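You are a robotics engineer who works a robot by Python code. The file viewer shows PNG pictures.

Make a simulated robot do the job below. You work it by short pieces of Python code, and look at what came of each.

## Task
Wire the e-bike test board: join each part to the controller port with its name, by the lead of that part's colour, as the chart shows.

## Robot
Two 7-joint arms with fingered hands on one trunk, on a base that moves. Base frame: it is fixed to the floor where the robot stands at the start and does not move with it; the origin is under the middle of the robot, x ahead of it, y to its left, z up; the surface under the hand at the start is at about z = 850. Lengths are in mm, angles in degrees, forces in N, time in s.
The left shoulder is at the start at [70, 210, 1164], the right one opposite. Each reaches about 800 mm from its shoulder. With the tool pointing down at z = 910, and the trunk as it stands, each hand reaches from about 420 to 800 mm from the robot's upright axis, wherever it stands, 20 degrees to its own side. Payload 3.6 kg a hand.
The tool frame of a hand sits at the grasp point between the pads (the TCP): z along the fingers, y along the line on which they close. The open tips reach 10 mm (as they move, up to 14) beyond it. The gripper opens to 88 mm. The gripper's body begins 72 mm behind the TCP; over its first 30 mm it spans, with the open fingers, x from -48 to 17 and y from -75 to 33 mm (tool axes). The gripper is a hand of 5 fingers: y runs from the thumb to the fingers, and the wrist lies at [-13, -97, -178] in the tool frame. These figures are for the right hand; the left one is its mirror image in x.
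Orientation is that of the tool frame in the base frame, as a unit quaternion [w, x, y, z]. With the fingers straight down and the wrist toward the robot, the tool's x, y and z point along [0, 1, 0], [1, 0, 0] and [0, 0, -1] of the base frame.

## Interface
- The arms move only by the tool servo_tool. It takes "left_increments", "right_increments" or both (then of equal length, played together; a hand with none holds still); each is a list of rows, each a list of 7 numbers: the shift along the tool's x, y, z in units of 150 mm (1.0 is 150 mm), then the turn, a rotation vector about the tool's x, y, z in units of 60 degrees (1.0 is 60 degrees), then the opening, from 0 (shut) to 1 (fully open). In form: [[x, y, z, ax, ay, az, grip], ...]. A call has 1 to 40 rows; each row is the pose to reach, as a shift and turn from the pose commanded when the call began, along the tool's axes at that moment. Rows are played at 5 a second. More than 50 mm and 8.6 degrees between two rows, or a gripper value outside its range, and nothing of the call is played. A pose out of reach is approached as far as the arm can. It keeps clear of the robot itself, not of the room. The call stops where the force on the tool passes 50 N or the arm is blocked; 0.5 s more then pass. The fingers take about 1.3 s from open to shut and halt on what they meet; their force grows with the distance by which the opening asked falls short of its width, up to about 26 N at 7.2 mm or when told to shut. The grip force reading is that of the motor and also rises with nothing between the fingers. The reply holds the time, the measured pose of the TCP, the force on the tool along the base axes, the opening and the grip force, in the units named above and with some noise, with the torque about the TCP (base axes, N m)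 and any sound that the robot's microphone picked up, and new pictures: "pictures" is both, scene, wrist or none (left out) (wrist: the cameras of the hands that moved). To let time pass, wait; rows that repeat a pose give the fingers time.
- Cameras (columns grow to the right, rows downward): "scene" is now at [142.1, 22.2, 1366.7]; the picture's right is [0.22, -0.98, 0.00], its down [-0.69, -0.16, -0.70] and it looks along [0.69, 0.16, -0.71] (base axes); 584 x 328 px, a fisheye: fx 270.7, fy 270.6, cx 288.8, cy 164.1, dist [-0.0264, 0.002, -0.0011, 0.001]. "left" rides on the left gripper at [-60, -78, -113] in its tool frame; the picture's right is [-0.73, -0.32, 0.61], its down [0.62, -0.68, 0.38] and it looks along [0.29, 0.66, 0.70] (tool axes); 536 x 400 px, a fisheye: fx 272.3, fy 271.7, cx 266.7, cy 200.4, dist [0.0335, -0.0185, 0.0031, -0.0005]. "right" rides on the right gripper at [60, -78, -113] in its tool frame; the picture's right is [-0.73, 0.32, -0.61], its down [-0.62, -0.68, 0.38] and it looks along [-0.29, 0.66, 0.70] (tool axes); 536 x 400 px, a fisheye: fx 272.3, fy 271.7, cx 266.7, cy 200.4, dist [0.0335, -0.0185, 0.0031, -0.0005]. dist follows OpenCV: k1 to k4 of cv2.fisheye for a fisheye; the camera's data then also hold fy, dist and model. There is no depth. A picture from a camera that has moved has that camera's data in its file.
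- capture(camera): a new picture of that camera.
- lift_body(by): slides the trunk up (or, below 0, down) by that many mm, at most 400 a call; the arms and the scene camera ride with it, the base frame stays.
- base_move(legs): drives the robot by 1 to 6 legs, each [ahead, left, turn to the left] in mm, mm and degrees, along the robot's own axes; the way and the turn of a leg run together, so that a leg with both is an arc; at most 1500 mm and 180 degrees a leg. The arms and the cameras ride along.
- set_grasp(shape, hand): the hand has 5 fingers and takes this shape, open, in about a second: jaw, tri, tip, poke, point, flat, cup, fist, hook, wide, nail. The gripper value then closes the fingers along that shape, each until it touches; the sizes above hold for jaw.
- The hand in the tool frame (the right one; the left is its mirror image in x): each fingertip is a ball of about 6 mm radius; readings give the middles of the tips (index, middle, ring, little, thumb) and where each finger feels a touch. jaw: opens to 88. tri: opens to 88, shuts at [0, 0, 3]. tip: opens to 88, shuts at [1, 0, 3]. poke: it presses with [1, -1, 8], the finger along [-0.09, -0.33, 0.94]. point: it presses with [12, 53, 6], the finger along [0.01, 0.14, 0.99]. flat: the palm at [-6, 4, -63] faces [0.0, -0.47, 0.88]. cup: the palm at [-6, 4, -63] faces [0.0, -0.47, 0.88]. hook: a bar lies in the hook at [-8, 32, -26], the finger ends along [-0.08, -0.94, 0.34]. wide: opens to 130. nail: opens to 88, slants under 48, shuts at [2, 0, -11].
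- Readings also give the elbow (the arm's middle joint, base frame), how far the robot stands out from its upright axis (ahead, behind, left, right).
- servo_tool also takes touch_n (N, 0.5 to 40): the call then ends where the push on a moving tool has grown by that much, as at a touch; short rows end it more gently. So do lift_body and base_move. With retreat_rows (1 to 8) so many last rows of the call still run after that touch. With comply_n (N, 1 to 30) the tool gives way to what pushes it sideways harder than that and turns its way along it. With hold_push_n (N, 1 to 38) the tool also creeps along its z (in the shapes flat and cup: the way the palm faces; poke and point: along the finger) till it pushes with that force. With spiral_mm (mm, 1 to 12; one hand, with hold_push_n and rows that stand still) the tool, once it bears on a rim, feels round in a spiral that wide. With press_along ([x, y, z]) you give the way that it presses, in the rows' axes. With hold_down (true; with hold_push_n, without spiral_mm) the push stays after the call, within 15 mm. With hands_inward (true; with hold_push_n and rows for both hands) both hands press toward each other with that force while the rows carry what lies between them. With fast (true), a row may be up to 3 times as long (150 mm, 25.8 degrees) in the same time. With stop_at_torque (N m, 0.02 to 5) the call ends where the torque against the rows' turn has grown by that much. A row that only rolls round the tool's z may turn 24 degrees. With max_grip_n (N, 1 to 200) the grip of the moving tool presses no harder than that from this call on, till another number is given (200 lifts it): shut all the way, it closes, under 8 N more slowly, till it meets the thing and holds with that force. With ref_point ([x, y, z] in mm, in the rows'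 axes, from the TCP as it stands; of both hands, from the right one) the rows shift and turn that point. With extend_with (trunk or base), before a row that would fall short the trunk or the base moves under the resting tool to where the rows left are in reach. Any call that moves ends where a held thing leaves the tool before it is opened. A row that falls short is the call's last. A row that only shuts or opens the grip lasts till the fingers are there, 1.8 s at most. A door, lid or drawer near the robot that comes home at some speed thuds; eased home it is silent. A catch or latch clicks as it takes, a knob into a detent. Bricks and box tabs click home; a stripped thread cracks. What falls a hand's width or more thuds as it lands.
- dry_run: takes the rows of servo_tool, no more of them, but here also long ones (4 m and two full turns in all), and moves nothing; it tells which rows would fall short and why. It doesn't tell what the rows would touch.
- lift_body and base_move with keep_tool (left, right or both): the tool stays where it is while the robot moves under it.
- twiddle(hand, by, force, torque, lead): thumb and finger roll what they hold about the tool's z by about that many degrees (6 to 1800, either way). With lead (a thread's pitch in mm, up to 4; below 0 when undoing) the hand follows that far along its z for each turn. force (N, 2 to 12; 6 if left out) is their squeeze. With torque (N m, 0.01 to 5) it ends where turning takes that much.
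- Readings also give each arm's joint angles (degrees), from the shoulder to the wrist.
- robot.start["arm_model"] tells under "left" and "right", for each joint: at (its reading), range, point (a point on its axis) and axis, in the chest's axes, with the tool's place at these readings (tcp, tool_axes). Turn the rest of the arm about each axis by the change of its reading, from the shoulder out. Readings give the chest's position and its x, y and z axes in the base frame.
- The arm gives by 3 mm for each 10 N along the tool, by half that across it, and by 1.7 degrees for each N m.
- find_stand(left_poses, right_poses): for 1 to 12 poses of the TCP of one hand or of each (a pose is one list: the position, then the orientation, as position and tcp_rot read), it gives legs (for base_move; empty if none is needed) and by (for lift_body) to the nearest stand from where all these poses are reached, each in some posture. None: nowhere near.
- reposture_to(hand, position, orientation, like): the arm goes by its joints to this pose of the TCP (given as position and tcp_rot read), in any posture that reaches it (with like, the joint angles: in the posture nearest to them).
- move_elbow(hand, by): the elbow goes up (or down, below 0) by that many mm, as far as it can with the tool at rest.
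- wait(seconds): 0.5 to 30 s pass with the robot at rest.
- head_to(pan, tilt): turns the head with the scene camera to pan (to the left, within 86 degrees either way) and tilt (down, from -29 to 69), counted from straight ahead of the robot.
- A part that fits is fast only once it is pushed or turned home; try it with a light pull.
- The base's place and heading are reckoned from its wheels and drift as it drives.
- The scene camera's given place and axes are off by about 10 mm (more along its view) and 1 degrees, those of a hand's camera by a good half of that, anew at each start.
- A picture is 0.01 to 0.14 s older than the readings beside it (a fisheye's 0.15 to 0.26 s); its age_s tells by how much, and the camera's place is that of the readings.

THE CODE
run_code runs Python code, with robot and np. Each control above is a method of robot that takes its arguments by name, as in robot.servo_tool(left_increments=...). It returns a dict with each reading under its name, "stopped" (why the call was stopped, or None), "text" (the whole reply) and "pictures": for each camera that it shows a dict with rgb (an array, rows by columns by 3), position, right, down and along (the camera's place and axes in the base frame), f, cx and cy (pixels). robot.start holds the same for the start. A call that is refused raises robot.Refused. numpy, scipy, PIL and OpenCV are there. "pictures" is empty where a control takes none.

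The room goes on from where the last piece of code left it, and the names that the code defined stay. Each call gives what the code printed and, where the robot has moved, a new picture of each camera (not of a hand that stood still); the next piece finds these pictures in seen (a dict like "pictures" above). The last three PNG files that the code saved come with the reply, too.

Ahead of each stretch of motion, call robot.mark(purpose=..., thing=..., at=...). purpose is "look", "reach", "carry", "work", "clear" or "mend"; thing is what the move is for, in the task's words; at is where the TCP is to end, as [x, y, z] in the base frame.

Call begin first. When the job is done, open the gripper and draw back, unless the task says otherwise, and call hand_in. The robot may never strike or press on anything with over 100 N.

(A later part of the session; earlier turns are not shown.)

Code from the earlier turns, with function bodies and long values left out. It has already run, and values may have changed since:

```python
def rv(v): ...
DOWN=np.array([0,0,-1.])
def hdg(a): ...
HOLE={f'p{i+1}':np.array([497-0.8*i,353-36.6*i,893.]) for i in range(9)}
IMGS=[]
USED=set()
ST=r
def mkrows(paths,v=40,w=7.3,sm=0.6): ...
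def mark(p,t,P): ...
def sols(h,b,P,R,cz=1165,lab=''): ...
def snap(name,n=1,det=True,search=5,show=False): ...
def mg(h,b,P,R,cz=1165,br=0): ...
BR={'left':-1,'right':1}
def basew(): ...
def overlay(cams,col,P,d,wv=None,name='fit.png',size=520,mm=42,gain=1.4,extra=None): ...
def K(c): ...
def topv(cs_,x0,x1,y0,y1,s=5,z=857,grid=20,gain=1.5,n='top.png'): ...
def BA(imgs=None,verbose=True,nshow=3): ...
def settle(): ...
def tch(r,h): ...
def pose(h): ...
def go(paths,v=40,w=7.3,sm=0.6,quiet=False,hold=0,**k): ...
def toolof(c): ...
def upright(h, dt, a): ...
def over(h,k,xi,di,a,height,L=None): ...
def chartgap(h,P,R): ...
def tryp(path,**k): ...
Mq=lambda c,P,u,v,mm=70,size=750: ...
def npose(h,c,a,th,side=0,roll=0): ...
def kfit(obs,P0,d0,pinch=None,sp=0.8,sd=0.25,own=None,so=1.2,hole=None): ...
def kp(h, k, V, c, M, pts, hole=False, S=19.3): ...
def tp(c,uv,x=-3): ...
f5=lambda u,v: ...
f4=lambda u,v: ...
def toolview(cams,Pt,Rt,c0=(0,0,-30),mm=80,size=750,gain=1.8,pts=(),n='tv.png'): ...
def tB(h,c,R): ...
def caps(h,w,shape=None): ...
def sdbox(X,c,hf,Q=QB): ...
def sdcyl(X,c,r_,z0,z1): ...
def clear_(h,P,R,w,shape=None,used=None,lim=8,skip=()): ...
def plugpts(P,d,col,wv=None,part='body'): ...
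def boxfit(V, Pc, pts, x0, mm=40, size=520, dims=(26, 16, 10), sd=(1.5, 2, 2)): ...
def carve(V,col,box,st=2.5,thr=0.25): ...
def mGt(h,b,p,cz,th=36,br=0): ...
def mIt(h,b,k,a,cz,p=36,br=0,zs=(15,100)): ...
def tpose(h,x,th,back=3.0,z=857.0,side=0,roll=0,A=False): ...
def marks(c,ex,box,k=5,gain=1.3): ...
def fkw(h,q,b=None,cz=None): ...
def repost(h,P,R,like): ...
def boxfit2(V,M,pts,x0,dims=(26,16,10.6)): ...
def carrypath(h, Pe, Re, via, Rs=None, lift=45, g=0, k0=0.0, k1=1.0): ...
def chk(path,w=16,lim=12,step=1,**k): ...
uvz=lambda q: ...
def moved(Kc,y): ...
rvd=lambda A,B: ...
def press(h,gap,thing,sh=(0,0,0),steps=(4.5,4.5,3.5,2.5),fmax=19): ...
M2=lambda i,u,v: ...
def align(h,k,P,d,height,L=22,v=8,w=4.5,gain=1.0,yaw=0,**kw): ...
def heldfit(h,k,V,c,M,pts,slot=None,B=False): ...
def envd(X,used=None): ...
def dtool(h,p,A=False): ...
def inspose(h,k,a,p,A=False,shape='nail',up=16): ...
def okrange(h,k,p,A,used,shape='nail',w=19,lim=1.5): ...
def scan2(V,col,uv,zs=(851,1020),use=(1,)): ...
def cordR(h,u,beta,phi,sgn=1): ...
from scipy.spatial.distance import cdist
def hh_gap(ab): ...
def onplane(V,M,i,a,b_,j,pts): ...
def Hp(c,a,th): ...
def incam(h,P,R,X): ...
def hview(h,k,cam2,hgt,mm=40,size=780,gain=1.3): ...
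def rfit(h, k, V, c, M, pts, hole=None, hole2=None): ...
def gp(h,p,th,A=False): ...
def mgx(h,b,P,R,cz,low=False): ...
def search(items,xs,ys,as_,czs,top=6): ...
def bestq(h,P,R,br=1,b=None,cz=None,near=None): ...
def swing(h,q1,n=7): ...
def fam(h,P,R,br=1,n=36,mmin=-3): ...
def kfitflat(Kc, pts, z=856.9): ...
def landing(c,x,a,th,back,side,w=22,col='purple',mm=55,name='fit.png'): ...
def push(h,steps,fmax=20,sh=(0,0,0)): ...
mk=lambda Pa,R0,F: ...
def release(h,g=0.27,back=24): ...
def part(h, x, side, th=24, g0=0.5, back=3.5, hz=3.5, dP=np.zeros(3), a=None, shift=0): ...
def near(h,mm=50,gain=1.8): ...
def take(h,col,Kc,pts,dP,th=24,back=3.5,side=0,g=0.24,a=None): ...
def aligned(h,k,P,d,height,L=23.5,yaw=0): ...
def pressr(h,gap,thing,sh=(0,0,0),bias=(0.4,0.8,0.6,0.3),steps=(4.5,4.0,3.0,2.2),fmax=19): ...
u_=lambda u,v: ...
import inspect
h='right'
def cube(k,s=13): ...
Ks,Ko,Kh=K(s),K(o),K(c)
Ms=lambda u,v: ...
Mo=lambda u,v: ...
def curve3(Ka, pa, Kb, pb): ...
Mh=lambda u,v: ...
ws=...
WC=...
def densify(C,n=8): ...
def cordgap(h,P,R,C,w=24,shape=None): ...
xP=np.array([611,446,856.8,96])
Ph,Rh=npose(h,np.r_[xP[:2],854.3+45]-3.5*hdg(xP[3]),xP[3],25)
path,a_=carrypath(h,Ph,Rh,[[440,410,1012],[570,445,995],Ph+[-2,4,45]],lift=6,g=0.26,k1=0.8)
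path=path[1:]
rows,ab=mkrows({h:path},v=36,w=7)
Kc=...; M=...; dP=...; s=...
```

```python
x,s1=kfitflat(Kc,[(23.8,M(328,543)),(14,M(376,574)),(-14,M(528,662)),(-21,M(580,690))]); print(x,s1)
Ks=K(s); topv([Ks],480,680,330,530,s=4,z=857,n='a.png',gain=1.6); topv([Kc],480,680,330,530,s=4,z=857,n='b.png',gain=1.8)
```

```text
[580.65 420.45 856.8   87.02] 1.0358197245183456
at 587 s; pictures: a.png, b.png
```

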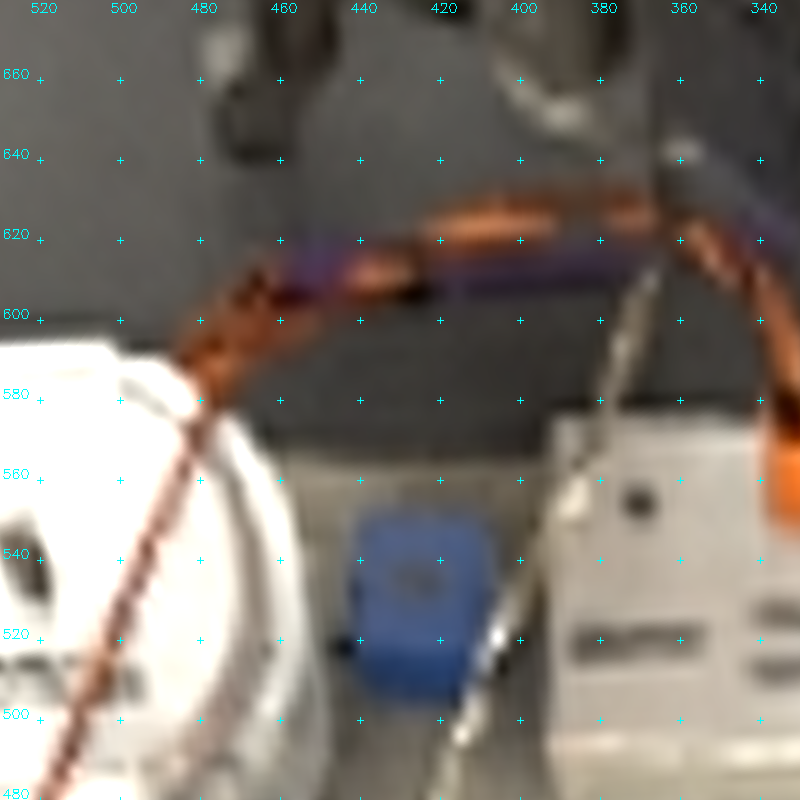

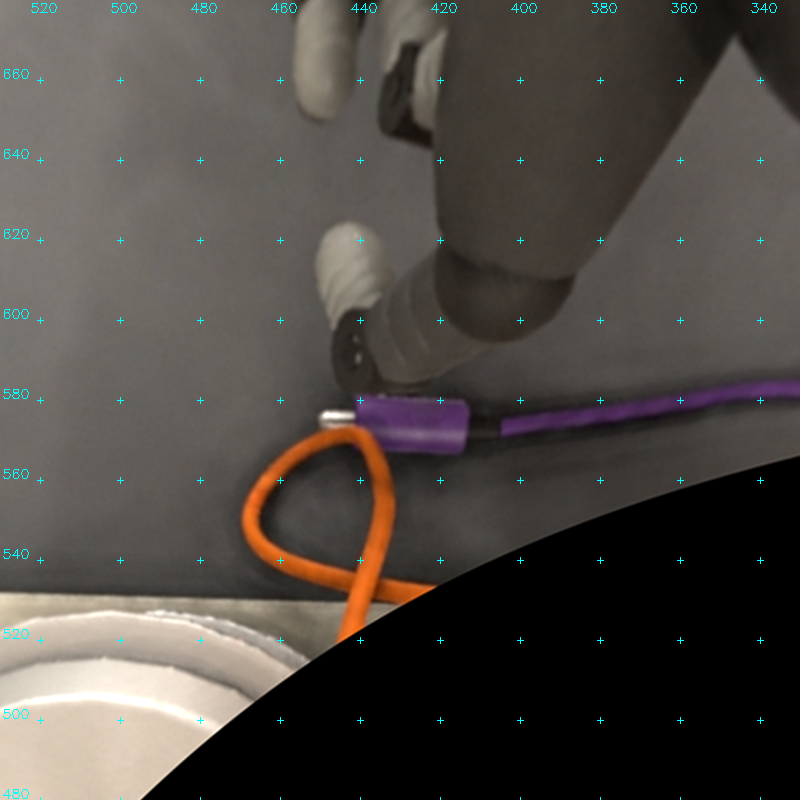

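```python
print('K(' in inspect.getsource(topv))
y=x+np.r_[0.7*dP[:2],0,0]
Pn,Rn=npose(h,np.r_[y[:2],854.3+22]-5*hdg(y[3]),y[3],25,side=2.0)
mark('reach','purple lead, free plug',Pn-[0,0,20]); P0,R0=pose(h)
r=go({h:[(Pn+[6,-2,16],Rn,0.24),(Pn,Rn,0.24)]},v=14,w=5,touch_n=4); settle()
c,Kc,dP,M=near(h)
```

```text
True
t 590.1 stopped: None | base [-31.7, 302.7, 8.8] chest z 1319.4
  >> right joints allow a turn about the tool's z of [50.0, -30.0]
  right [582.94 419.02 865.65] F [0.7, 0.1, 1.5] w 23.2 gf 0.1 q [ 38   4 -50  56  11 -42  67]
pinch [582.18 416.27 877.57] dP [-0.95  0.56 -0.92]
at 591 s; pictures: scene, right, fit.png
```

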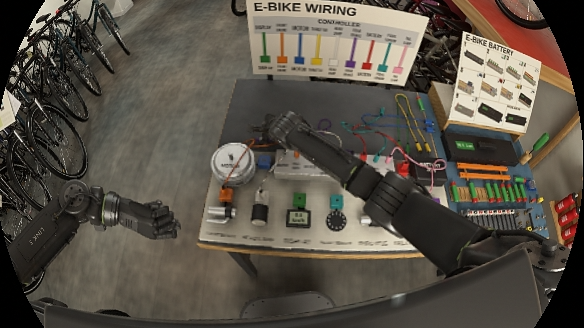

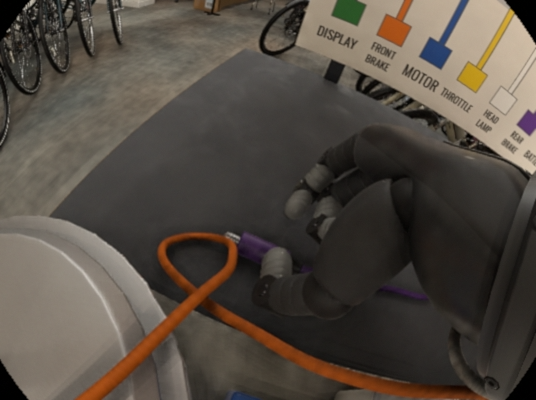

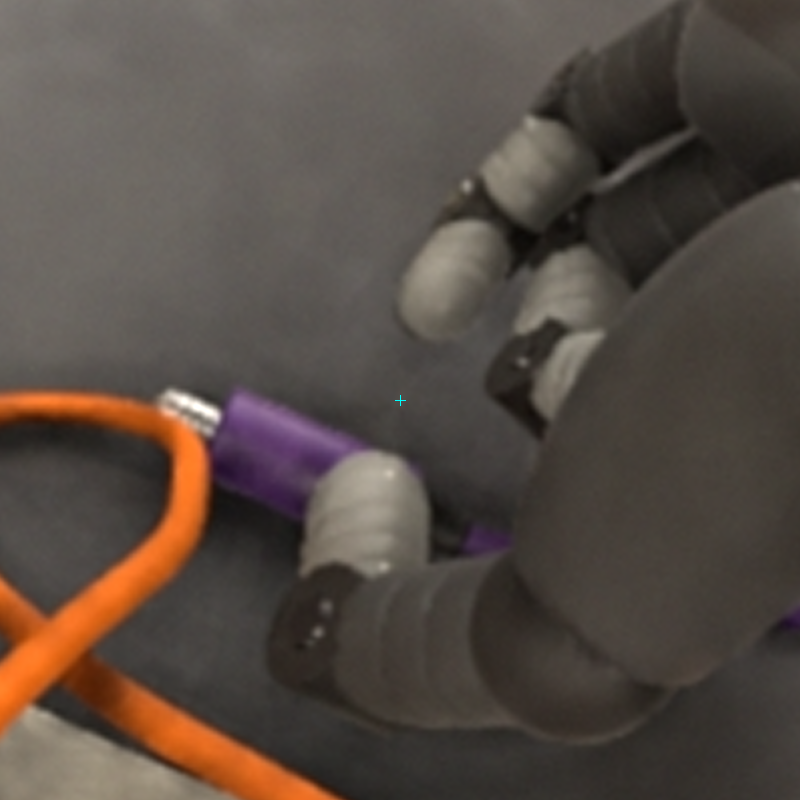

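```python
xi,di=take(h,'purple',Kc,[(23.8,M(158,402)),(14,M(222,430)),(-21,M(466,540))],dP,th=25,back=4.0,side=1.5,g=0.24)
```

```text
[579.88 421.31 856.8   86.86] 1.05
t 592.6 stopped: stopped in row 6 (right hand): the force on the tool changed by as much as was asked; the commanded pose now lies on the row's line, as far along as the tool got | base [-31.7, 302.7, 8.8] chest z 1319.4
  >> right_touch [None, None, None, None, [-2.4, -16.9, -5.4]]
  >> right joints allow a turn about the tool's z of [40.0, -20.0]
  >> stopped in row 6 (right hand) the force on the tool changed by as much as was asked; the commanded pose now lies on the row's line, as far along as the tool got
  right [582.32 421.24 846.4 ] F [0.3, 0.4, 1.2] w 21.9 gf 0.1 q [ 38   2 -50  50   9 -37  68]
pinch z 857.2 [0.3, 0.4, 1.2] [None, None, None, None, [-2.4, -16.9, -5.4]]
   w 8.2 gf 14.3 tips [8.7, 6.2, -11.5] [2.2, -10.4, -11.9] touch [[7.7, 4.2, -10.5], None, None, None, [2.6, -8.3, -9.6]]
   F [0.3, 0.6, 4.3] None [583.23 419.65 845.7 ] t 595.0
  xi [  7.13  -2.43  -8.86  25.56 -11.71] out 0.4 along 4.3 w 7.6 touch [[4.4, 5.0, -11.2], [3.9, -9.7, -10.9]]
at 596 s; pictures: scene, right, fit.png
```

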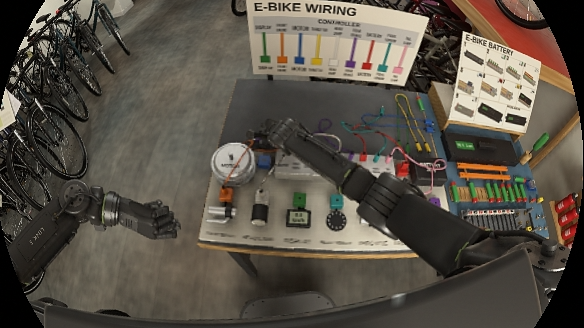

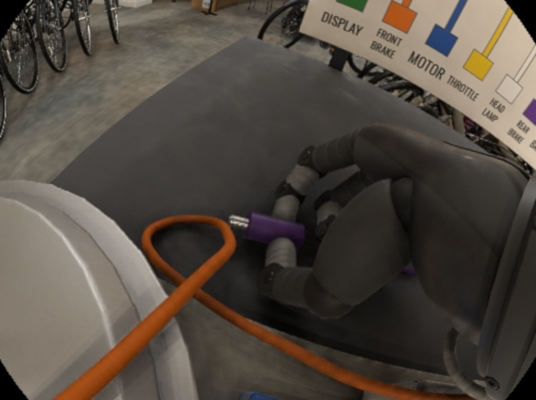

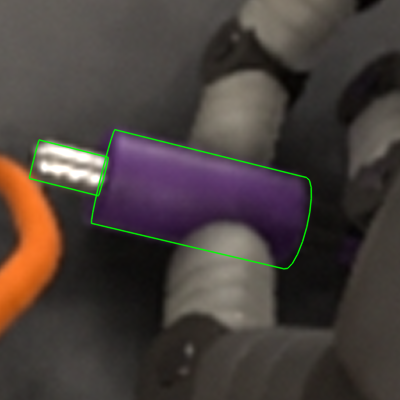

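```python
k='purple'
print(xi,di)
for a in (-45,-35,-25,-15,-5,5):
    Pe,Re=over(h,k,xi,dtool(h,23),a,14); Pf,_=over(h,k,xi,dtool(h,23),a,-12)
    print(a,'m',round(mg(h,basew(),Pe,Re,ST['chest position'][2],BR[h])),round(mg(h,basew(),Pf,Re,ST['chest position'][2],BR[h])),clear_(h,Pf,Re,6,lim=14))
old=[c_ for c_ in IMGS if c_.get('name')=='scene' or c_.get('cam')=='scene']
print(len(old), list(IMGS[-1].keys()))
overlay([Ks],None,np.array([500,20,900.]),DOWN,mm=230,size=1000,gain=1.3,name='a.png',extra=[HOLE['purple'],HOLE['pink'],HOLE['red']])
```

```text
[  7.13  -2.43  -8.86  25.56 -11.71] [ 0.88 -0.2   0.42]
-45 m 10 7 [(6.1, 'part_purple', 'th2'), (10.5, 'Spurple', 'th1')]
-35 m 16 16 [(7.0, 'part_purple', 'th2'), (10.5, 'Spurple', 'th1')]
-25 m 12 22 [(8.2, 'part_purple', 'th2'), (10.5, 'Spurple', 'th1')]
-15 m -3 25 [(9.4, 'part_purple', 'th2'), (10.5, 'Spurple', 'th1')]
-5 m -5 26 [(10.0, 'part_purple', 'idx3'), (10.5, 'Spurple', 'th1')]
5 m 0 24 [(8.6, 'part_purple', 'idx3'), (10.5, 'Spurple', 'th1')]
68 ['position', 'right', 'down', 'along', 'f', 'cx', 'cy', 'fy', 'dist', 'model', 'age_s', 'rgb', 'std', 'reading', 'name', 'ep', 'obs', 'R0', 'jit']
at 596 s; pictures: a.png
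```

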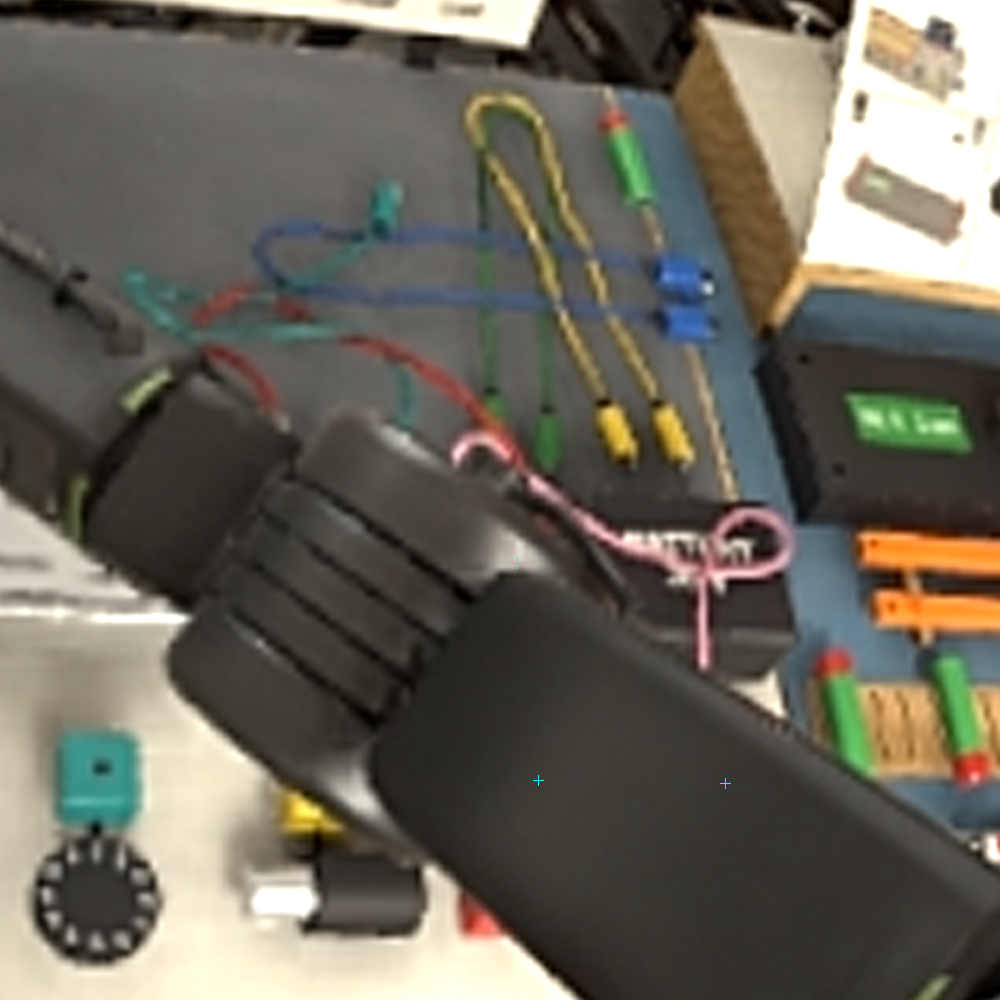

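```python
sc=[c_ for c_ in IMGS if c_['name']=='scene']
sel=[sc[-2],sc[-8],sc[-12],sc[-16],sc[-22],sc[-28]]
overlay([K(c_) for c_ in sel],None,np.array([410,-40,900.]),DOWN,mm=130,size=500,gain=1.3,name='a.png',extra=[HOLE['purple'],HOLE['pink'],HOLE['red']])
print([np.round(K(c_)['position']) for c_ in sel])
```

```text
[array([  95.,  326., 1502.]), array([ 194.,  207., 1493.]), array([ 192.,  208., 1492.]), array([ 293.,  204., 1392.]), array([ 293.,  203., 1390.]), array([ 293.,  203., 1390.])]
at 596 s; pictures: a.png
```

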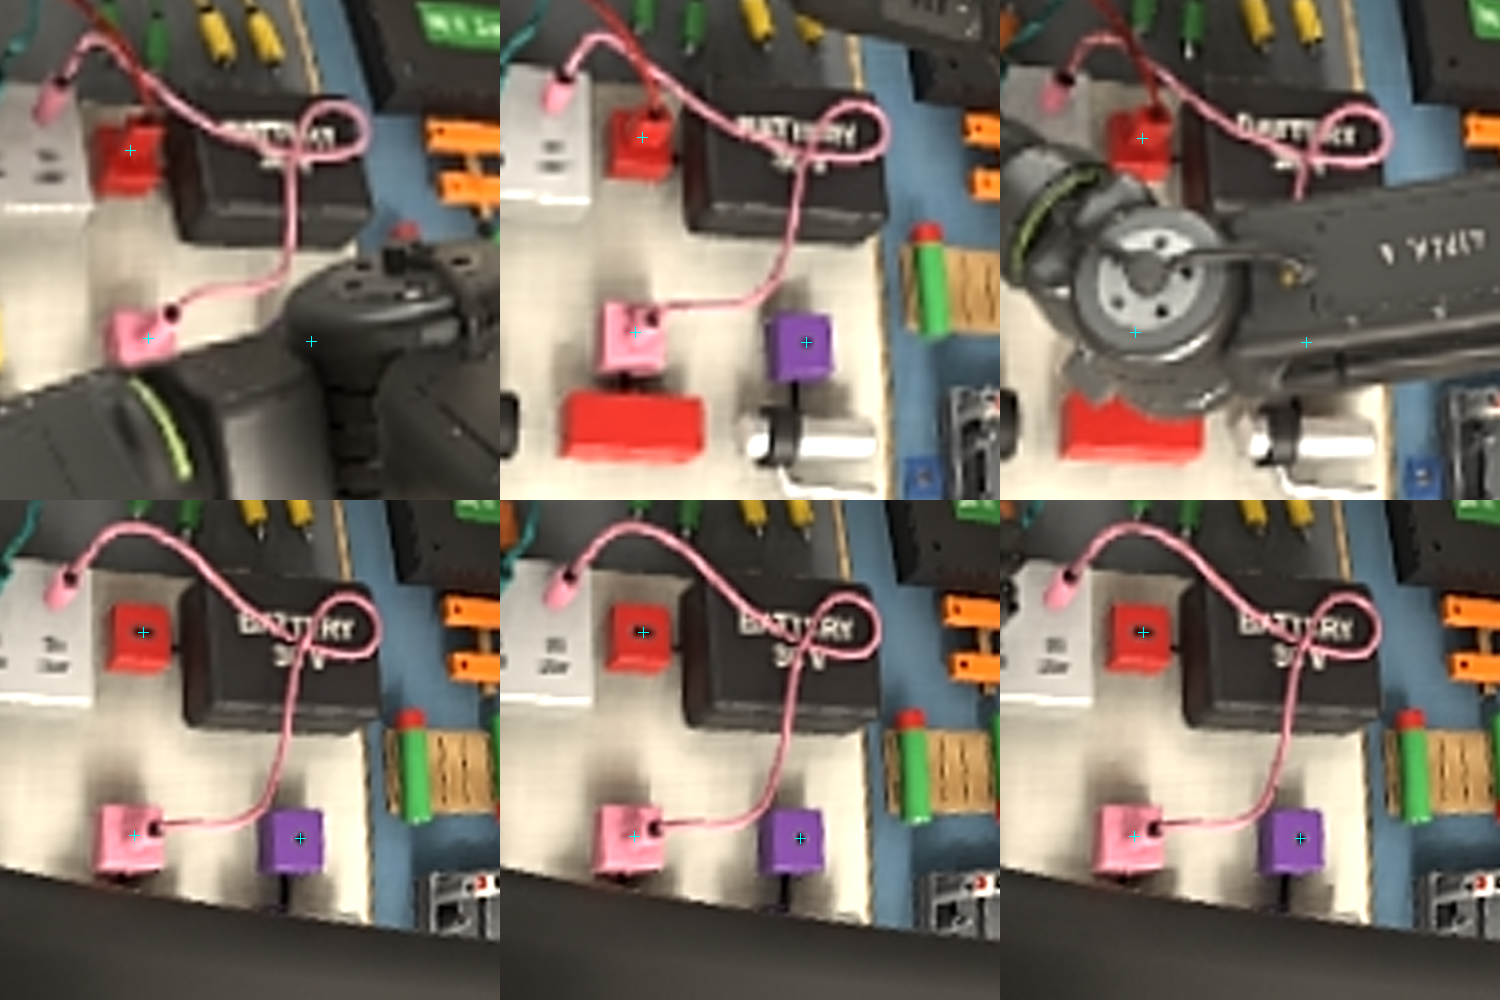

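```python
s=snap('scene',10); BA(verbose=False)
topv([s],540,840,-200,220,s=3.2,z=856,n='a.png',gain=1.7)
```

```text
at 596 s; pictures: a.png
```

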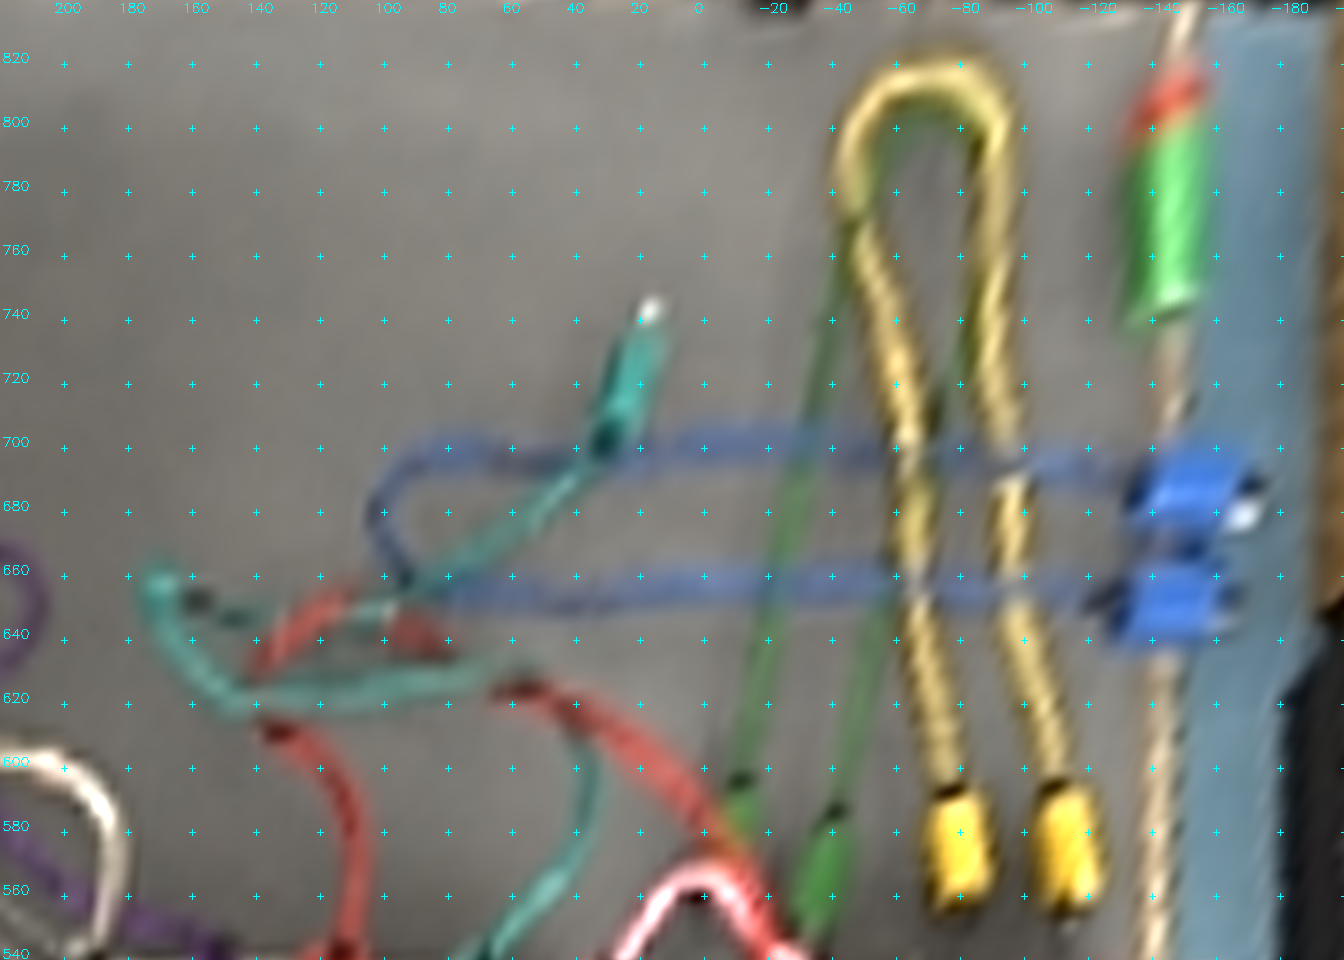

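```python
import time
T2=(722,23,342); t0=time.time()
XS=[-40,20,80,140]; YS=list(range(-320,361,80)); AS=[-50,-35,-20,0,20,35]; CZ=[1319]
res={}
for name,(hh,th,A) in {'rB':('right',25,False),'rA':('right',48,True),'lB':('left',25,False),'lA':('left',48,True)}.items():
    P,R=gp(hh,T2,th,A); print(name); res[name]=search([(hh,P,R)],XS,YS,AS,CZ,top=8)
print(time.time()-t0)
```

```text
rB
   (34, (20, 320, 35), 1319, [34])
   (27, (20, 240, 35), 1319, [27])
   (25, (80, 320, 35), 1319, [25])
   (23, (20, 160, 35), 1319, [23])
   (19, (140, 320, 35), 1319, [19])
   (18, (80, 240, 35), 1319, [18])
   (17, (80, 320, 20), 1319, [17])
   (12, (140, 240, 35), 1319, [12])
rA
   (65, (80, 160, 20), 1319, [65])
   (65, (80, 240, 20), 1319, [65])
   (64, (140, 240, 0), 1319, [64])
   (63, (20, 80, 35), 1319, [63])
   (62, (20, 160, 35), 1319, [62])
   (62, (140, 320, 20), 1319, [62])
   (58, (20, 0, 35), 1319, [58])
   (58, (80, 80, 20), 1319, [58])
lB
   (43, (20, -320, -50), 1319, [43])
   (42, (-40, -240, -50), 1319, [42])
   (37, (-40, -160, -50), 1319, [37])
   (37, (20, -320, -35), 1319, [37])
   (36, (20, -320, -20), 1319, [36])
   (36, (80, -320, -50), 1319, [36])
   (35, (20, -240, -50), 1319, [35])
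   (34, (-40, -240, -35), 1319, [34])
lA
   (66, (80, 160, -50), 1319, [66])
   (65, (140, 0, -20), 1319, [65])
   (64, (140, -80, -20), 1319, [64])
   (63, (80, 80, -50), 1319, [63])
   (63, (140, 160, -35), 1319, [63])
   (62, (80, 0, -35), 1319, [62])
   (61, (80, 80, -35), 1319, [61])
   (61, (140, 80, -20), 1319, [61])
0.8634366989135742
at 596 s; pictures: none, as the robot has not moved
```

```python
def best(h,b,k,As,cz,p=23,A=False,shape='nail'):
    o=[]
    for a in As:
        m=min(mgx(h,b,*inspose(h,k,a,p,A,shape,up=u),cz,True) for u in (14,40)); o.append((round(m),a))
    return max(o)
out=[]
for x_ in (-40,0,40,80):
    for y_ in (80,160,240,300,360):
        for a_ in (20,30,40,50):
            for cz in (1319,1260):
                b=(x_,y_,a_); m1=mgx('right',b,*gp('right',T2,25),cz,True)
                if m1<12: continue
                out.append((round(m1),b,cz,best('right',b,'purple',range(-45,6,10),cz),best('right',b,'teal',[-85,-70,-55,-40,-25,-10,0,15,55],cz)))
out.sort(key=lambda t:-min(t[0],t[3][0],t[4][0])); [print(o) for o in out[:12]]
print('left')
out=[]
for x_ in (-40,0,40,80,120):
    for y_ in (-320,-240,-160,-80,0,80):
        for a_ in (-50,-35,-20,-5):
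            for cz in (1319,):
                b=(x_,y_,a_); m1=mgx('left',b,*gp('left',T2,25),cz,True)
                if m1<12: continue
                out.append((round(m1),b,cz,best('right',b,'purple',range(-45,6,10),cz),best('left',b,'teal',[-60,-15,0,15,30,45,60,80],cz)))
out.sort(key=lambda t:-min(t[0],t[3][0],t[4][0])); [print(o) for o in out[:8]]
out.sort(key=lambda t:-min(t[0],t[4][0])); print(); [print(o) for o in out[:8]];
```

```text
(24, (40, 360, 20), 1319, (21, -25), (36, 55))
(34, (0, 360, 30), 1260, (19, -25), (29, 55))
(20, (40, 240, 20), 1319, (18, -5), (29, 55))
(23, (40, 300, 20), 1319, (18, -15), (31, 55))
(22, (40, 360, 20), 1260, (20, -25), (18, 55))
(21, (-40, 360, 40), 1260, (17, -25), (20, 55))
(19, (0, 300, 20), 1260, (17, -5), (26, 55))
(17, (0, 360, 20), 1260, (18, -15), (30, 55))
(17, (40, 300, 20), 1260, (17, -15), (20, 55))
(28, (0, 300, 30), 1260, (16, -15), (18, 55))
(33, (40, 360, 30), 1319, (16, -25), (18, 15))
(22, (80, 360, 20), 1319, (16, -25), (31, 55))
left
(29, (40, -240, -5), 1319, (29, 5), (29, 30))
(26, (40, -160, -5), 1319, (35, 5), (27, 15))
(28, (0, -160, -20), 1319, (32, 5), (23, 80))
(30, (-40, -80, -35), 1319, (28, 5), (20, 80))
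(24, (0, -80, -20), 1319, (39, 5), (20, 80))
(23, (40, -160, -20), 1319, (35, 5), (19, 15))
(19, (40, 0, -20), 1319, (30, -25), (23, -60))
(24, (0, -80, -35), 1319, (34, 5), (16, 0))

(29, (40, -240, -5), 1319, (29, 5), (29, 30))
(30, (80, -320, -5), 1319, (-97, 5), (29, 45))
(30, (0, -320, -20), 1319, (-97, 5), (28, 45))
(27, (40, -320, -5), 1319, (-97, -5), (32, 80))
(26, (40, -160, -5), 1319, (35, 5), (27, 15))
(34, (40, -320, -20), 1319, (-97, 5), (25, 45))
(25, (80, -240, -5), 1319, (-97, 5), (25, 30))
(26, (120, -320, -5), 1319, (-97, 5), (25, 45))
at 596 s; pictures: none, as the robot has not moved
```

```python
b0=basew(); Pl,Rl=pose('left'); print(Pl,Rl,ST['left_joints'] if 'left_joints' in ST else [k_ for k_ in ST if 'left' in k_], BR)
def ride(P,R,b1,b0=None):
    b0=basew() if b0 is None else b0; Q_=rv([0,0,np.radians(b1[2]-b0[2])]); return np.r_[b1[:2],0]+Q_@(P-np.r_[b0[:2],0]),Q_@R
out=[]
for x_ in (0,20,40,60,80):
    for y_ in (-240,-200,-160,-120,-80,-40):
        for a_ in (-20,-10,-5,0,5,10):
            b=(x_,y_,a_); m1=mgx('left',b,*gp('left',T2,25),1319,True)
            if m1<15: continue
            out.append((round(m1),b,best('right',b,'purple',range(-35,6,10),1319),best('left',b,'teal',[-15,0,15,30,45,60],1319),np.round(ride(Pl,Rl,b)[0])))
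out.sort(key=lambda t:-min(t[0],t[2][0],t[3][0])); [print(o) for o in out[:14]]
```

```text
[ 271.49  560.9  1020.95] [[ 0.48 -0.62  0.62]
 [-0.38 -0.79 -0.48]
 [ 0.79 -0.   -0.62]] ['left_position', 'left_tcp_rot', 'left_force', 'left_mean force', 'left_moment', 'left_gripper_width', 'left_grasp_force', 'left_shape', 'left_fingertips', 'left_joint angles', 'left_elbow', 'trunk travel left (down, up)'] {'left': 0, 'right': 0}
(29, (40, -240, -5), (29, 5), (29, 30), array([ 396.,  -64., 1021.]))
(27, (40, -200, -5), (32, 5), (27, 30), array([ 396.,  -24., 1021.]))
(29, (20, -240, -10), (26, 5), (28, 30), array([ 390.,  -96., 1021.]))
(28, (20, -200, -10), (33, 5), (26, 15), array([ 390.,  -56., 1021.]))
(28, (40, -240, -10), (27, 5), (26, 30), array([ 410.,  -96., 1021.]))
(26, (40, -160, -5), (35, 5), (27, 15), array([ 396.,   16., 1021.]))
(25, (20, -160, -10), (39, 5), (26, 15), array([ 390.,  -16., 1021.]))
(26, (40, -200, -10), (34, 5), (24, 15), array([ 410.,  -56., 1021.]))
(25, (40, -160, -10), (37, 5), (24, 15), array([ 410.,  -16., 1021.]))
(29, (0, -200, -20), (25, 5), (23, 15), array([ 390., -123., 1021.]))
(23, (40, -120, -10), (34, -5), (23, 15), array([ 410.,   24., 1021.]))
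(28, (0, -160, -20), (32, 5), (22, 15), array([ 390.,  -83., 1021.]))
(22, (60, -120, -5), (29, 5), (30, 0), array([ 416.,   56., 1021.]))
(25, (0, -120, -20), (39, 5), (21, 15), array([ 390.,  -43., 1021.]))
at 596 s; pictures: none, as the robot has not moved
```

```python
print(ST['left_joint angles'],ST['right_joint angles']); print([j['range'] for j in robot.start['arm_model']['left']['joints']] if 'joints' in robot.start['arm_model']['left'] else robot.start['arm_model']['left'].keys())
b=(20,-160,-10)
sols('left',b,*gp('left',T2,25),1319,'T2 lB')
for a in (-15,0,15,30): sols('left',b,*inspose('left','teal',a,23),1319,'teal %d'%a)
for a in (-15,-5,5): sols('right',b,*inspose('right','purple',a,23),1319,'purple %d'%a)
b=(40,340,22)
sols('right',b,*gp('right',T2,25),1319,'T2 rB')
for a in (-15,0,15,55): sols('right',b,*inspose('right','teal',a,23),1319,'teal %d'%a)
for a in (-35,-25,-15): sols('right',b,*inspose('right','purple',a,23),1319,'purple %d'%a)
print(okrange('left','teal',23,False,USED),okrange('right','teal',23,False,USED))
```

```text
[-14.6, 75.1, -13.0, 121.6, -54.0, 53.1, 28.4] [38.3, 1.6, -50.0, 49.5, 8.9, -37.0, 68.2]
dict_keys(['at', 'range', 'point', 'axis', 'slides', 'tcp', 'tool_axes'])
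T2 lB | m 24 q [  63   17 -109   36 -139   54  -34] E [ 331  274 -145] | m 24 q [ 60  18 -98  36  33 -56 143] E [ 325  276 -154]
teal -15 | m 24 q [-41  80 -28  87  30  57 -59] E [ 44 509 -65] | m 20 q [   0   85  -76   87 -139  -61  114] E [ 75 512 -56]
teal 0 | m 26 q [-38  83 -38  95  57  55 -77] E [ 53 511 -55] | m 26 q [ -38   83  -38   95 -123  -55  103] E [ 53 511 -55]
teal 15 | m 28 q [-38   6  41 103 -75  51  13] E [ -99  263 -253] | m 22 q [-24  84 -56 103 -99 -58  87] E [ 59 511 -58]
teal 30 | m 23 q [-40   1  37 109 -80  34  19] E [-111  232 -249] | m 20 q [-46  76 -30 109 -84 -57  73] E [ 23 503 -78]
purple -15 | m 18 q [-19  -5 -50  95 119  21 151] E [ -14 -165 -293] | m 30 q [  7   8 -79  95 -58 -47  -2] E [ 109 -225 -305]
purple -5 | m 24 q [ -8   6 -60  98 136  23 147] E [  42 -219 -307] | m 36 q [ 17  13 -88  98 -50 -44   1] E [ 160 -254 -291]
purple 5 | m 21 q [  50    9 -123  100  137   56 -151] E [ 294 -235 -208] | m 40 q [ 21  17 -89 100 -44 -33  -3] E [ 177 -274 -281]
T2 rB | m 26 q [ 63   4 116  40  33  39 -50] E [ 334 -259 -148] | m 26 q [ 47   3  69  40 -92 -54 118] E [ 298 -256 -200]
teal -15 | m 21 q [ -36   54  -44  122   98   56 -143] E [ -30 -447 -174] | m 21 q [-36  54 -44 122 -82 -56  37] E [ -30 -447 -174]
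teal 0 | m 23 q [ -19   68  -65  121   93   55 -132] E [  35 -486 -138] | m 23 q [-19  68 -65 121 -87 -55  48] E [  35 -486 -138]
teal 15 | m 26 q [  19   75 -106  118   85   55 -120] E [  97 -500 -106] | m 26 q [  19   75 -106  118  -95  -55   60] E [  97 -500 -106]
teal 55 | m 38 q [ 20  80 -91 105  15  42 -63] E [  97 -508  -80] | m 14 q [-41  59  -9 105 145 -47 158] E [ -16 -474 -140]
purple -35 | m 17 q [-49  -5  51 104 -58  36   5] E [-151 -207 -217] | m 7 q [ -28  -16   75  104   97  -59 -164] E [ -67 -156 -271]
purple -25 | m 19 q [-44  -4  59  99 -64  52   7] E [-135 -215 -232] | m 5 q [-61  11  39  99 152 -36 164] E [-181 -286 -166]
purple -15 | m 18 q [-47   3  56  93 -58  59   2] E [-144 -253 -220] | m 5 q [-60  15  40  93 149 -46 165] E [-174 -310 -163]
[(-75, -50), (-20, 85), (120, 135)] [(-140, -120), (-85, 20), (50, 70)]
at 596 s; pictures: none, as the robot has not moved
```

```python
print(robot.start['arm_model']['left']['range'],robot.start['arm_model']['right']['range'])
for b in [(0,-80,-20),(0,-160,-20),(-40,-80,-35)]:
    print(b); sols('left',b,*gp('left',T2,25),1319,'T2 lB')
    for a in (60,80,125): sols('left',b,*inspose('left','teal',a,23),1319,'teal %d'%a)
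print('A ranges',okrange('right','teal',46,True,USED),okrange('left','teal',46,True,USED))
for b in [(40,200,10),(40,120,10),(60,60,0),(40,0,10)]:
    print(b); sols('right',b,*gp('right',T2,46,True),1319,'T2 rA')
    for a in (45,90,130): sols('right',b,*inspose('right','teal',a,46,True),1319,'teal %d'%a)
    print('  purple',best('right',b,'purple',range(-45,6,10),1319))
for b in [(60,60,-20),(80,0,-15),(40,0,-25)]:
    print(b); sols('left',b,*gp('left',T2,46,True),1319,'T2 lA')
    for a in (-45,-90,-130): sols('left',b,*inspose('left','teal',a,46,True),1319,'teal %d'%a)
    print('  purple',best('right',b,'purple',range(-45,6,10),1319))
P,R=gp('left',T2,46,True); print(clear_('left',P,R,24,lim=25))
```

```text
[[-66.0, 170.0], [-23.0, 147.0], [-147.0, 147.0], [2.0, 144.0], [-164.0, 164.0], [-81.0, 81.0], [-172.0, 172.0]] [[-66.0, 170.0], [-23.0, 147.0], [-147.0, 147.0], [2.0, 144.0], [-164.0, 164.0], [-81.0, 81.0], [-172.0, 172.0]]
(0, -80, -20)
T2 lB | m 23 q [  64   19 -113   35 -132   57  -29] E [ 331  284 -141] | m 23 q [ 40   1   9  35 -49 -57 113] E [ 288  217 -214]
teal 60 | m 19 q [ -47   34  -10  120  114   62 -148] E [-101  374 -197] | m 19 q [-46   0  12 120 -72 -29  14] E [-134  215 -232]
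teal 80 | m 11 q [ -38   15   -4  118  114   69 -160] E [ -91  285 -252] | m 24 q [-38   2   4 118 -71 -57  15] E [ -97  223 -259]
teal 125 | m -8 q [ -11  -10   14  102  101   90 -164] E [  38  161 -302] | m -8 q [-11 -10  14 102 -79 -90  16] E [  38  161 -302]
(0, -160, -20)
T2 lB | m 27 q [  65   31 -115   45 -135   53  -27] E [ 313  345 -127] | m 27 q [ 34   5  17  45 -44 -54 101] E [ 263  245 -235]
teal 60 | m 15 q [ -51   10   19  116  112   26 -155] E [-148  274 -210] | m 19 q [-46  -1  27 116 -60 -14   9] E [-135  217 -231]
teal 80 | m 18 q [ -45   22    5  116  122   62 -154] E [-111  327 -221] | m 24 q [-40   2  18 116 -63 -43  13] E [-110  228 -251]
teal 125 | m 3 q [ -11   -9   28  103  105   77 -169] E [  36  173 -304] | m 7 q [ -9 -13  31 103 -77 -73  10] E [  45  157 -302]
(-40, -80, -35)
T2 lB | m 29 q [ 37   8  38  42 123  51 -77] E [ 270  267 -225] | m 29 q [ 37   8  38  42 -57 -51 103] E [ 270  267 -225]
teal 60 | m 14 q [ -52    1   21  118  111   35 -156] E [-155  225 -211] | m 16 q [-48  -7  26 118 -69 -27  18] E [-143  186 -223]
teal 80 | m 14 q [ -44    9   11  117  119   67 -157] E [-122  264 -235] | m 22 q [-42   1  17 117 -64 -59  19] E [-118  224 -245]
teal 125 | m 4 q [ 71 -14 142 103 -39  27 -82] E [ 346  153 -119] | m 4 q [ 71 -14 142 103 141 -27  98] E [ 346  153 -119]
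A ranges [(-170, 130)] [(-135, 165)]
(40, 200, 10)
T2 rA | m 44 q [ 56  39 -99  55 107   6 -81] E [ 279 -381 -147] | m 44 q [ 56  39 -99  55 -73  -6  99] E [ 279 -381 -147]
teal 45 | m 25 q [-31   2 -35 116 119  54 -61] E [ -70 -207 -276] | m 25 q [-31   2 -35 116 -61 -54 119] E [ -70 -207 -276]
teal 90 | m 17 q [  53   44 -123  121  147   59  -20] E [ 250 -405 -156] | m 22 q [  36   49 -103  121  -32  -51  146] E [ 195 -423 -185]
teal 130 | m 32 q [  40   52  -93  110 -121    9 -139] E [ 204 -436 -161] | m 34 q [  53   51 -109  110    2   -4  104] E [ 235 -432 -137]
  purple (30, 5)
(40, 120, 10)
T2 rA | m 27 q [  29   18  -28   55 -137   22  102] E [ 235 -291 -246] | m 44 q [ 57  30 -99  55 -24 -11  50] E [ 299 -342 -157]
teal 45 | m 18 q [-22  -4 -46 105 113  63 -56] E [ -25 -168 -291] | m 18 q [-22  -4 -46 105 -67 -63 124] E [ -25 -168 -291]
teal 90 | m 9 q [ 35  34 -98 115 155  58 -41] E [ 218 -359 -225] | m 29 q [ 15  33 -76 115 -24 -50 120] E [ 145 -356 -261]
teal 130 | m 32 q [  26   38  -73  105 -129   25 -140] E [ 191 -376 -230] | m 38 q [  51   38 -104  105   14  -13   95] E [ 264 -379 -169]
  purple (22, 5)
(60, 60, 0)
T2 rA | m 17 q [  38    1  -39   42 -146   18  109] E [ 274 -199 -229] | m 30 q [  60    8 -107   42  -15  -10   46] E [ 330 -226 -162]
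teal 45 | m 2 q [ -3  -6 -71  89 122  79 -45] E [  62 -151 -302] | m 2 q [ -3  -6 -71  89 -58 -79 135] E [  62 -151 -302]
teal 90 | m 5 q [ 17  15 -80 104 159  51 -70] E [ 161 -265 -289] | m 34 q [  5  12 -68 104 -20 -47  95] E [ 108 -249 -303]
teal 130 | m 31 q [  33   19  -83   95 -133   28 -136] E [ 236 -283 -248] | m 42 q [ 41  19 -92  95  43 -23  56] E [ 264 -285 -226]
  purple (-97, 5)
(40, 0, 10)
T2 rA | m 3 q [  34   -4  -13   43 -161   21  102] E [ 261 -185 -239] | m 31 q [  60   12 -106   43  -10  -16   45] E [ 328 -248 -161]
teal 45
teal 90 | m 9 q [  1   4 -58  98 155  47 -86] E [  92 -208 -307] | m 30 q [  8   7 -65  98 -25 -50 103] E [ 123 -225 -303]
teal 130 | m 26 q [  20   13  -62   91 -138   37 -144] E [ 187 -255 -281] | m 41 q [ 41  18 -89  91  32 -23  71] E [ 267 -279 -226]
  purple (-97, 5)
(60, 60, -20)
T2 lA | m 37 q [ 41  28 -58  49 -65  26  45] E [ 264  331 -203] | m 37 q [  31   17  -22   49   81  -41 -131] E [ 244  289 -239]
teal -45 | m 14 q [-50  40 -25 129 123  59 -27] E [-101  395 -178] | m 14 q [-50  40 -25 129 -57 -59 153] E [-101  395 -178]
teal -90 | m 20 q [-39  76 -38 123 107  35  -2] E [ 29 503 -84] | m 18 q [-48  -2  27 123  71 -49 -14] E [-142  210 -225]
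teal -130 | m 32 q [-28  79 -33 111 -11  19 100] E [ 53 506 -78] | m 24 q [-42  35  13 111  95 -57 -30] E [ -75  391 -202]
  purple (27, 5)
(80, 0, -15)
T2 lA | m 42 q [ 39  31 -58  54 -64  29  43] E [ 253  345 -204] | m 39 q [  30   23  -31   54   90  -41 -133] E [ 234  315 -236]
teal -45 | m 15 q [-48  59 -33 128 122  64 -11] E [ -44  463 -134] | m 8 q [-57  47 -18 128 -59 -52 161] E [ -99  426 -140]
teal -90 | m 24 q [-29  84 -52 119  93  37  15] E [ 58 512 -54] | m 19 q [-44  -3  36 119  77 -61 -22] E [-128  212 -238]
teal -130 | m 36 q [-17  84 -47 107  -2  28  91] E [ 71 511 -56] | m 22 q [-44  42  14 107 105 -59 -38] E [ -66  420 -180]
  purple (23, 5)
(40, 0, -25)
T2 lA | m 39 q [ 34  38 -48  50 -58  32  37] E [ 228  380 -200] | m 34 q [  26   27  -16   50   90  -45 -137] E [ 216  342 -234]
teal -45 | m 9 q [-52  64 -31 127 126  71   0] E [ -34  477 -111] | m 9 q [-57 -13  24 127  16 -16  56] E [-170  153 -187]
teal -90 | m 27 q [  21   88 -110  116   94   51   23] E [ 72 514 -37] | m 20 q [-45  -3  42 116  82 -57 -21] E [-135  215 -231]
teal -130 | m 16 q [-49  37  25 103 -72  61 139] E [ -95  402 -176] | m 16 q [-49  37  25 103 108 -61 -41] E [ -95  402 -176]
  purple (32, 5)
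[(0.3, 'mat', 'th1')]
at 596 s; pictures: none, as the robot has not moved
```

```python
out=[]
for x_ in (20,40,60,80):
    for y_ in (0,40,80,120,160):
        for a_ in (-30,-22,-15,-8,0):
            b=(x_,y_,a_); m1=mgx('left',b,*gp('left',T2,46,True),1319,True)
            if m1<15: continue
            out.append((round(m1),b,best('right',b,'purple',range(-35,6,10),1319),best('left',b,'teal',[-135,-120,-105,-90],1319,46,True),np.round(ride(Pl,Rl,b)[0]),round(mgx('left',b,*gp('left',(573,-79,190),25),1319,True))))
out.sort(key=lambda t:-min(t[0],t[2][0],t[3][0])); [print(o) for o in out[:22]]
X,r_,N=caps('left',24); print((Pl+X@Rl.T)[:,2].min())
```

```text
(35, (20, 40, -30), (37, 5), (36, -135), array([ 417.,   49., 1021.]), 33)
(45, (40, 0, -30), (35, 5), (38, -135), array([ 437.,    9., 1021.]), 40)
(32, (20, 80, -30), (38, 5), (32, -135), array([ 417.,   89., 1021.]), 23)
(35, (40, 0, -22), (30, 5), (33, -120), array([ 432.,   64., 1021.]), 34)
(29, (40, 80, -22), (30, 5), (30, -135), array([ 432.,  144., 1021.]), 11)
(59, (80, 0, -30), (29, 5), (30, -120), array([ 477.,    9., 1021.]), 46)
(39, (60, 80, -22), (28, 5), (28, -135), array([ 452.,  144., 1021.]), 28)
(27, (20, 120, -30), (40, 5), (29, -135), array([ 417.,  129., 1021.]), -99)
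(38, (40, 120, -30), (37, 5), (26, -135), array([ 437.,  129., 1021.]), 23)
(51, (80, 0, -22), (26, 5), (33, -135), array([ 472.,   64., 1021.]), 42)
(34, (60, 0, -15), (25, 5), (37, -135), array([ 441.,  111., 1021.]), 31)
(25, (60, 80, -15), (25, 5), (29, -135), array([ 441.,  191., 1021.]), -99)
(34, (60, 120, -22), (30, 5), (25, -135), array([ 452.,  184., 1021.]), -98)
(58, (80, 40, -30), (29, 5), (25, -120), array([ 477.,   49., 1021.]), 43)
(47, (80, 80, -22), (26, 5), (25, -135), array([ 472.,  144., 1021.]), 38)
(44, (40, 40, -30), (34, 5), (24, -105), array([ 437.,   49., 1021.]), 40)
(32, (40, 160, -30), (39, 5), (24, -135), array([ 437.,  169., 1021.]), -99)
(31, (60, 40, -15), (24, 5), (32, -135), array([ 441.,  151., 1021.]), 21)
(30, (80, 120, -15), (25, 5), (24, -135), array([ 461.,  231., 1021.]), -99)
(52, (60, 0, -30), (32, 5), (23, -105), array([ 457.,    9., 1021.]), 42)
(52, (60, 40, -30), (31, 5), (23, -105), array([ 457.,   49., 1021.]), 43)
(26, (60, 160, -22), (32, 5), (23, -135), array([ 452.,  224., 1021.]), -99)
1025.8324908796528
at 596 s; pictures: none, as the robot has not moved
```

```python
h='right'; k='purple'; di=dtool(h,23); B1=(70,80,-22)
Pe,Re=over(h,k,xi,di,0,14); Pm=np.array([560,5,1015.]); Rm=upright(h,di,-12)
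path,a_=carrypath(h,Pm,Rm,[[628,385,985],[640,230,1012]],lift=60,k0=0.1,k1=1.0); print(a_)
rows,ab=mkrows({h:path},v=34,w=6)
for P,R in ab[h]: print(np.round(P),round(mg(h,basew(),P,R,ST['chest position'][2],BR[h])),cordgap(h,P,R,WC,6),round(chartgap(h,P,R)),clear_(h,P,R,6,lim=25)[:2])
tryp({h:path},v=34,w=6)
for t in np.linspace(0,1,5):
    b=basew()+(np.array(B1)-basew())*t; Pl2,Rl2=ride(Pl,Rl,b); print(np.round(b),round(mgx(h,b,Pm,Rm,1319,True)),hh_gap({'left':[(Pl2,Rl2)],'right':[(Pm,Rm)]}),np.round(Pl2))
sols(h,basew(),Pm,Rm,1319); sols(h,B1,Pm,Rm,1319); sols(h,B1,Pe,Re,1319)
```

```text
116.21676081334456
[583. 420. 847.] 30 (-31, 'wrist') 324 [(1.4, 'mat', 'th1'), (16.8, 'board', 'th2')]
[583. 420. 863.] 32 (-24, 'wrist') 325 [(17.4, 'mat', 'th1'), (23.4, 'board', 'th2')]
[585. 419. 893.] 36 (-12, 'palm2') 326 []
[594. 412. 923.] 38 (6, 'th3') 319 []
[607. 401. 948.] 40 (17, 'th3') 308 []
[619. 392. 969.] 40 (26, 'th2') 300 []
[627. 379. 983.] 40 (33, 'th2') 297 []
[630. 360. 989.] 40 (38, 'th2') 298 []
[632. 338. 993.] 39 (48, 'th2') 301 []
[633. 316. 997.] 39 (61, 'th2') 304 []
[ 635.  293. 1001.] 40 (75, 'th2') 306 []
[ 637.  271. 1005.] 40 (78, 'th3') 309 []
[ 638.  249. 1009.] 40 (81, 'th3') 312 []
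[ 637.  228. 1011.] 41 (86, 'th3') 317 []
[ 632.  207. 1012.] 42 (89, 'th3') 326 []
[ 624.  185. 1013.] 43 (87, 'cam') 337 []
[ 617.  164. 1013.] 45 (91, 'cam') 348 []
[ 609.  143. 1013.] 42 (103, 'cam') 358 []
[ 601.  122. 1013.] 41 (106, 'palm') 369 []
[ 594.  100. 1014.] 40 (108, 'palm') 378 []
[ 586.   79. 1014.] 39 (115, 'palm') 388 []
[ 579.   58. 1014.] 39 (126, 'palm') 397 []
[ 571.   36. 1015.] 39 (141, 'palm') 405 []
[ 564.   17. 1015.] 40 (157, 'palm') 413 []
[ 560.    6. 1015.] 41 (167, 'palm') 417 []
[ 560.    5. 1015.] 41 (168, 'idx3') 417 []
26 rows every row is in reach
[-31. 304.   9.] 41 [543] [ 271.  561. 1021.]
[ -6. 248.   1.] 36 [431] [ 329.  462. 1021.]
[ 19. 192.  -6.] 34 [318] [ 380.  358. 1021.]
[ 45. 136. -14.] 35 [206] [ 424.  252. 1021.]
[ 70.  80. -22.] 38 [98] [ 462.  144. 1021.]
 | m 41 q [  58   80  -97  103  103   20 -101] E [ 135 -509  -46] | m 41 q [ 58  80 -97 103 -77 -20  79] E [ 135 -509  -46]
 | m 7 q [  87    8 -132  106  156   52 -130] E [ 373 -232  -33] | m 37 q [  66   20 -108  106  -20  -43   19] E [ 338 -288 -127]
 | m 24 q [  52   48 -119  119  110   32 -140] E [ 235 -422 -151] | m 24 q [  52   48 -119  119  -70  -32   40] E [ 235 -422 -151]
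at 596 s; pictures: scene
```

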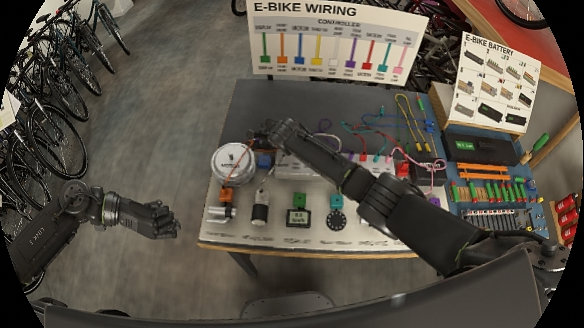

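```python
mark('carry','purple lead to the rear brake socket',Pe)
r=go({h:path},v=34,w=6); tch(r,h)
s=snap('scene',4); BA(verbose=False); overlay([K(s)],None,np.array([540,200,930.]),DOWN,mm=270,size=1000,gain=1.4,name='a.png')
```

```text
t 602.1 stopped: None | base [-31.7, 302.7, 8.8] chest z 1319.4
  >> right_touch [[2.8, 4.1, -10.8], None, None, None, [1.9, -8.6, -11.1]]
  >> right joints allow a turn about the tool's z of [90.0, 0.0]
  right [ 559.64    4.81 1014.58] F [0.9, 0.4, -0.2] w 7.9 gf 6.0 q [ -4  69 -21 103 -41  -2  29]
   w 7.9 gf 6.0 tips [3.5, 8.1, -11.6] [2.0, -12.6, -11.9] touch [[2.8, 4.1, -10.8], None, None, None, [1.9, -8.6, -11.1]]
at 602 s; pictures: scene, right, a.png
```

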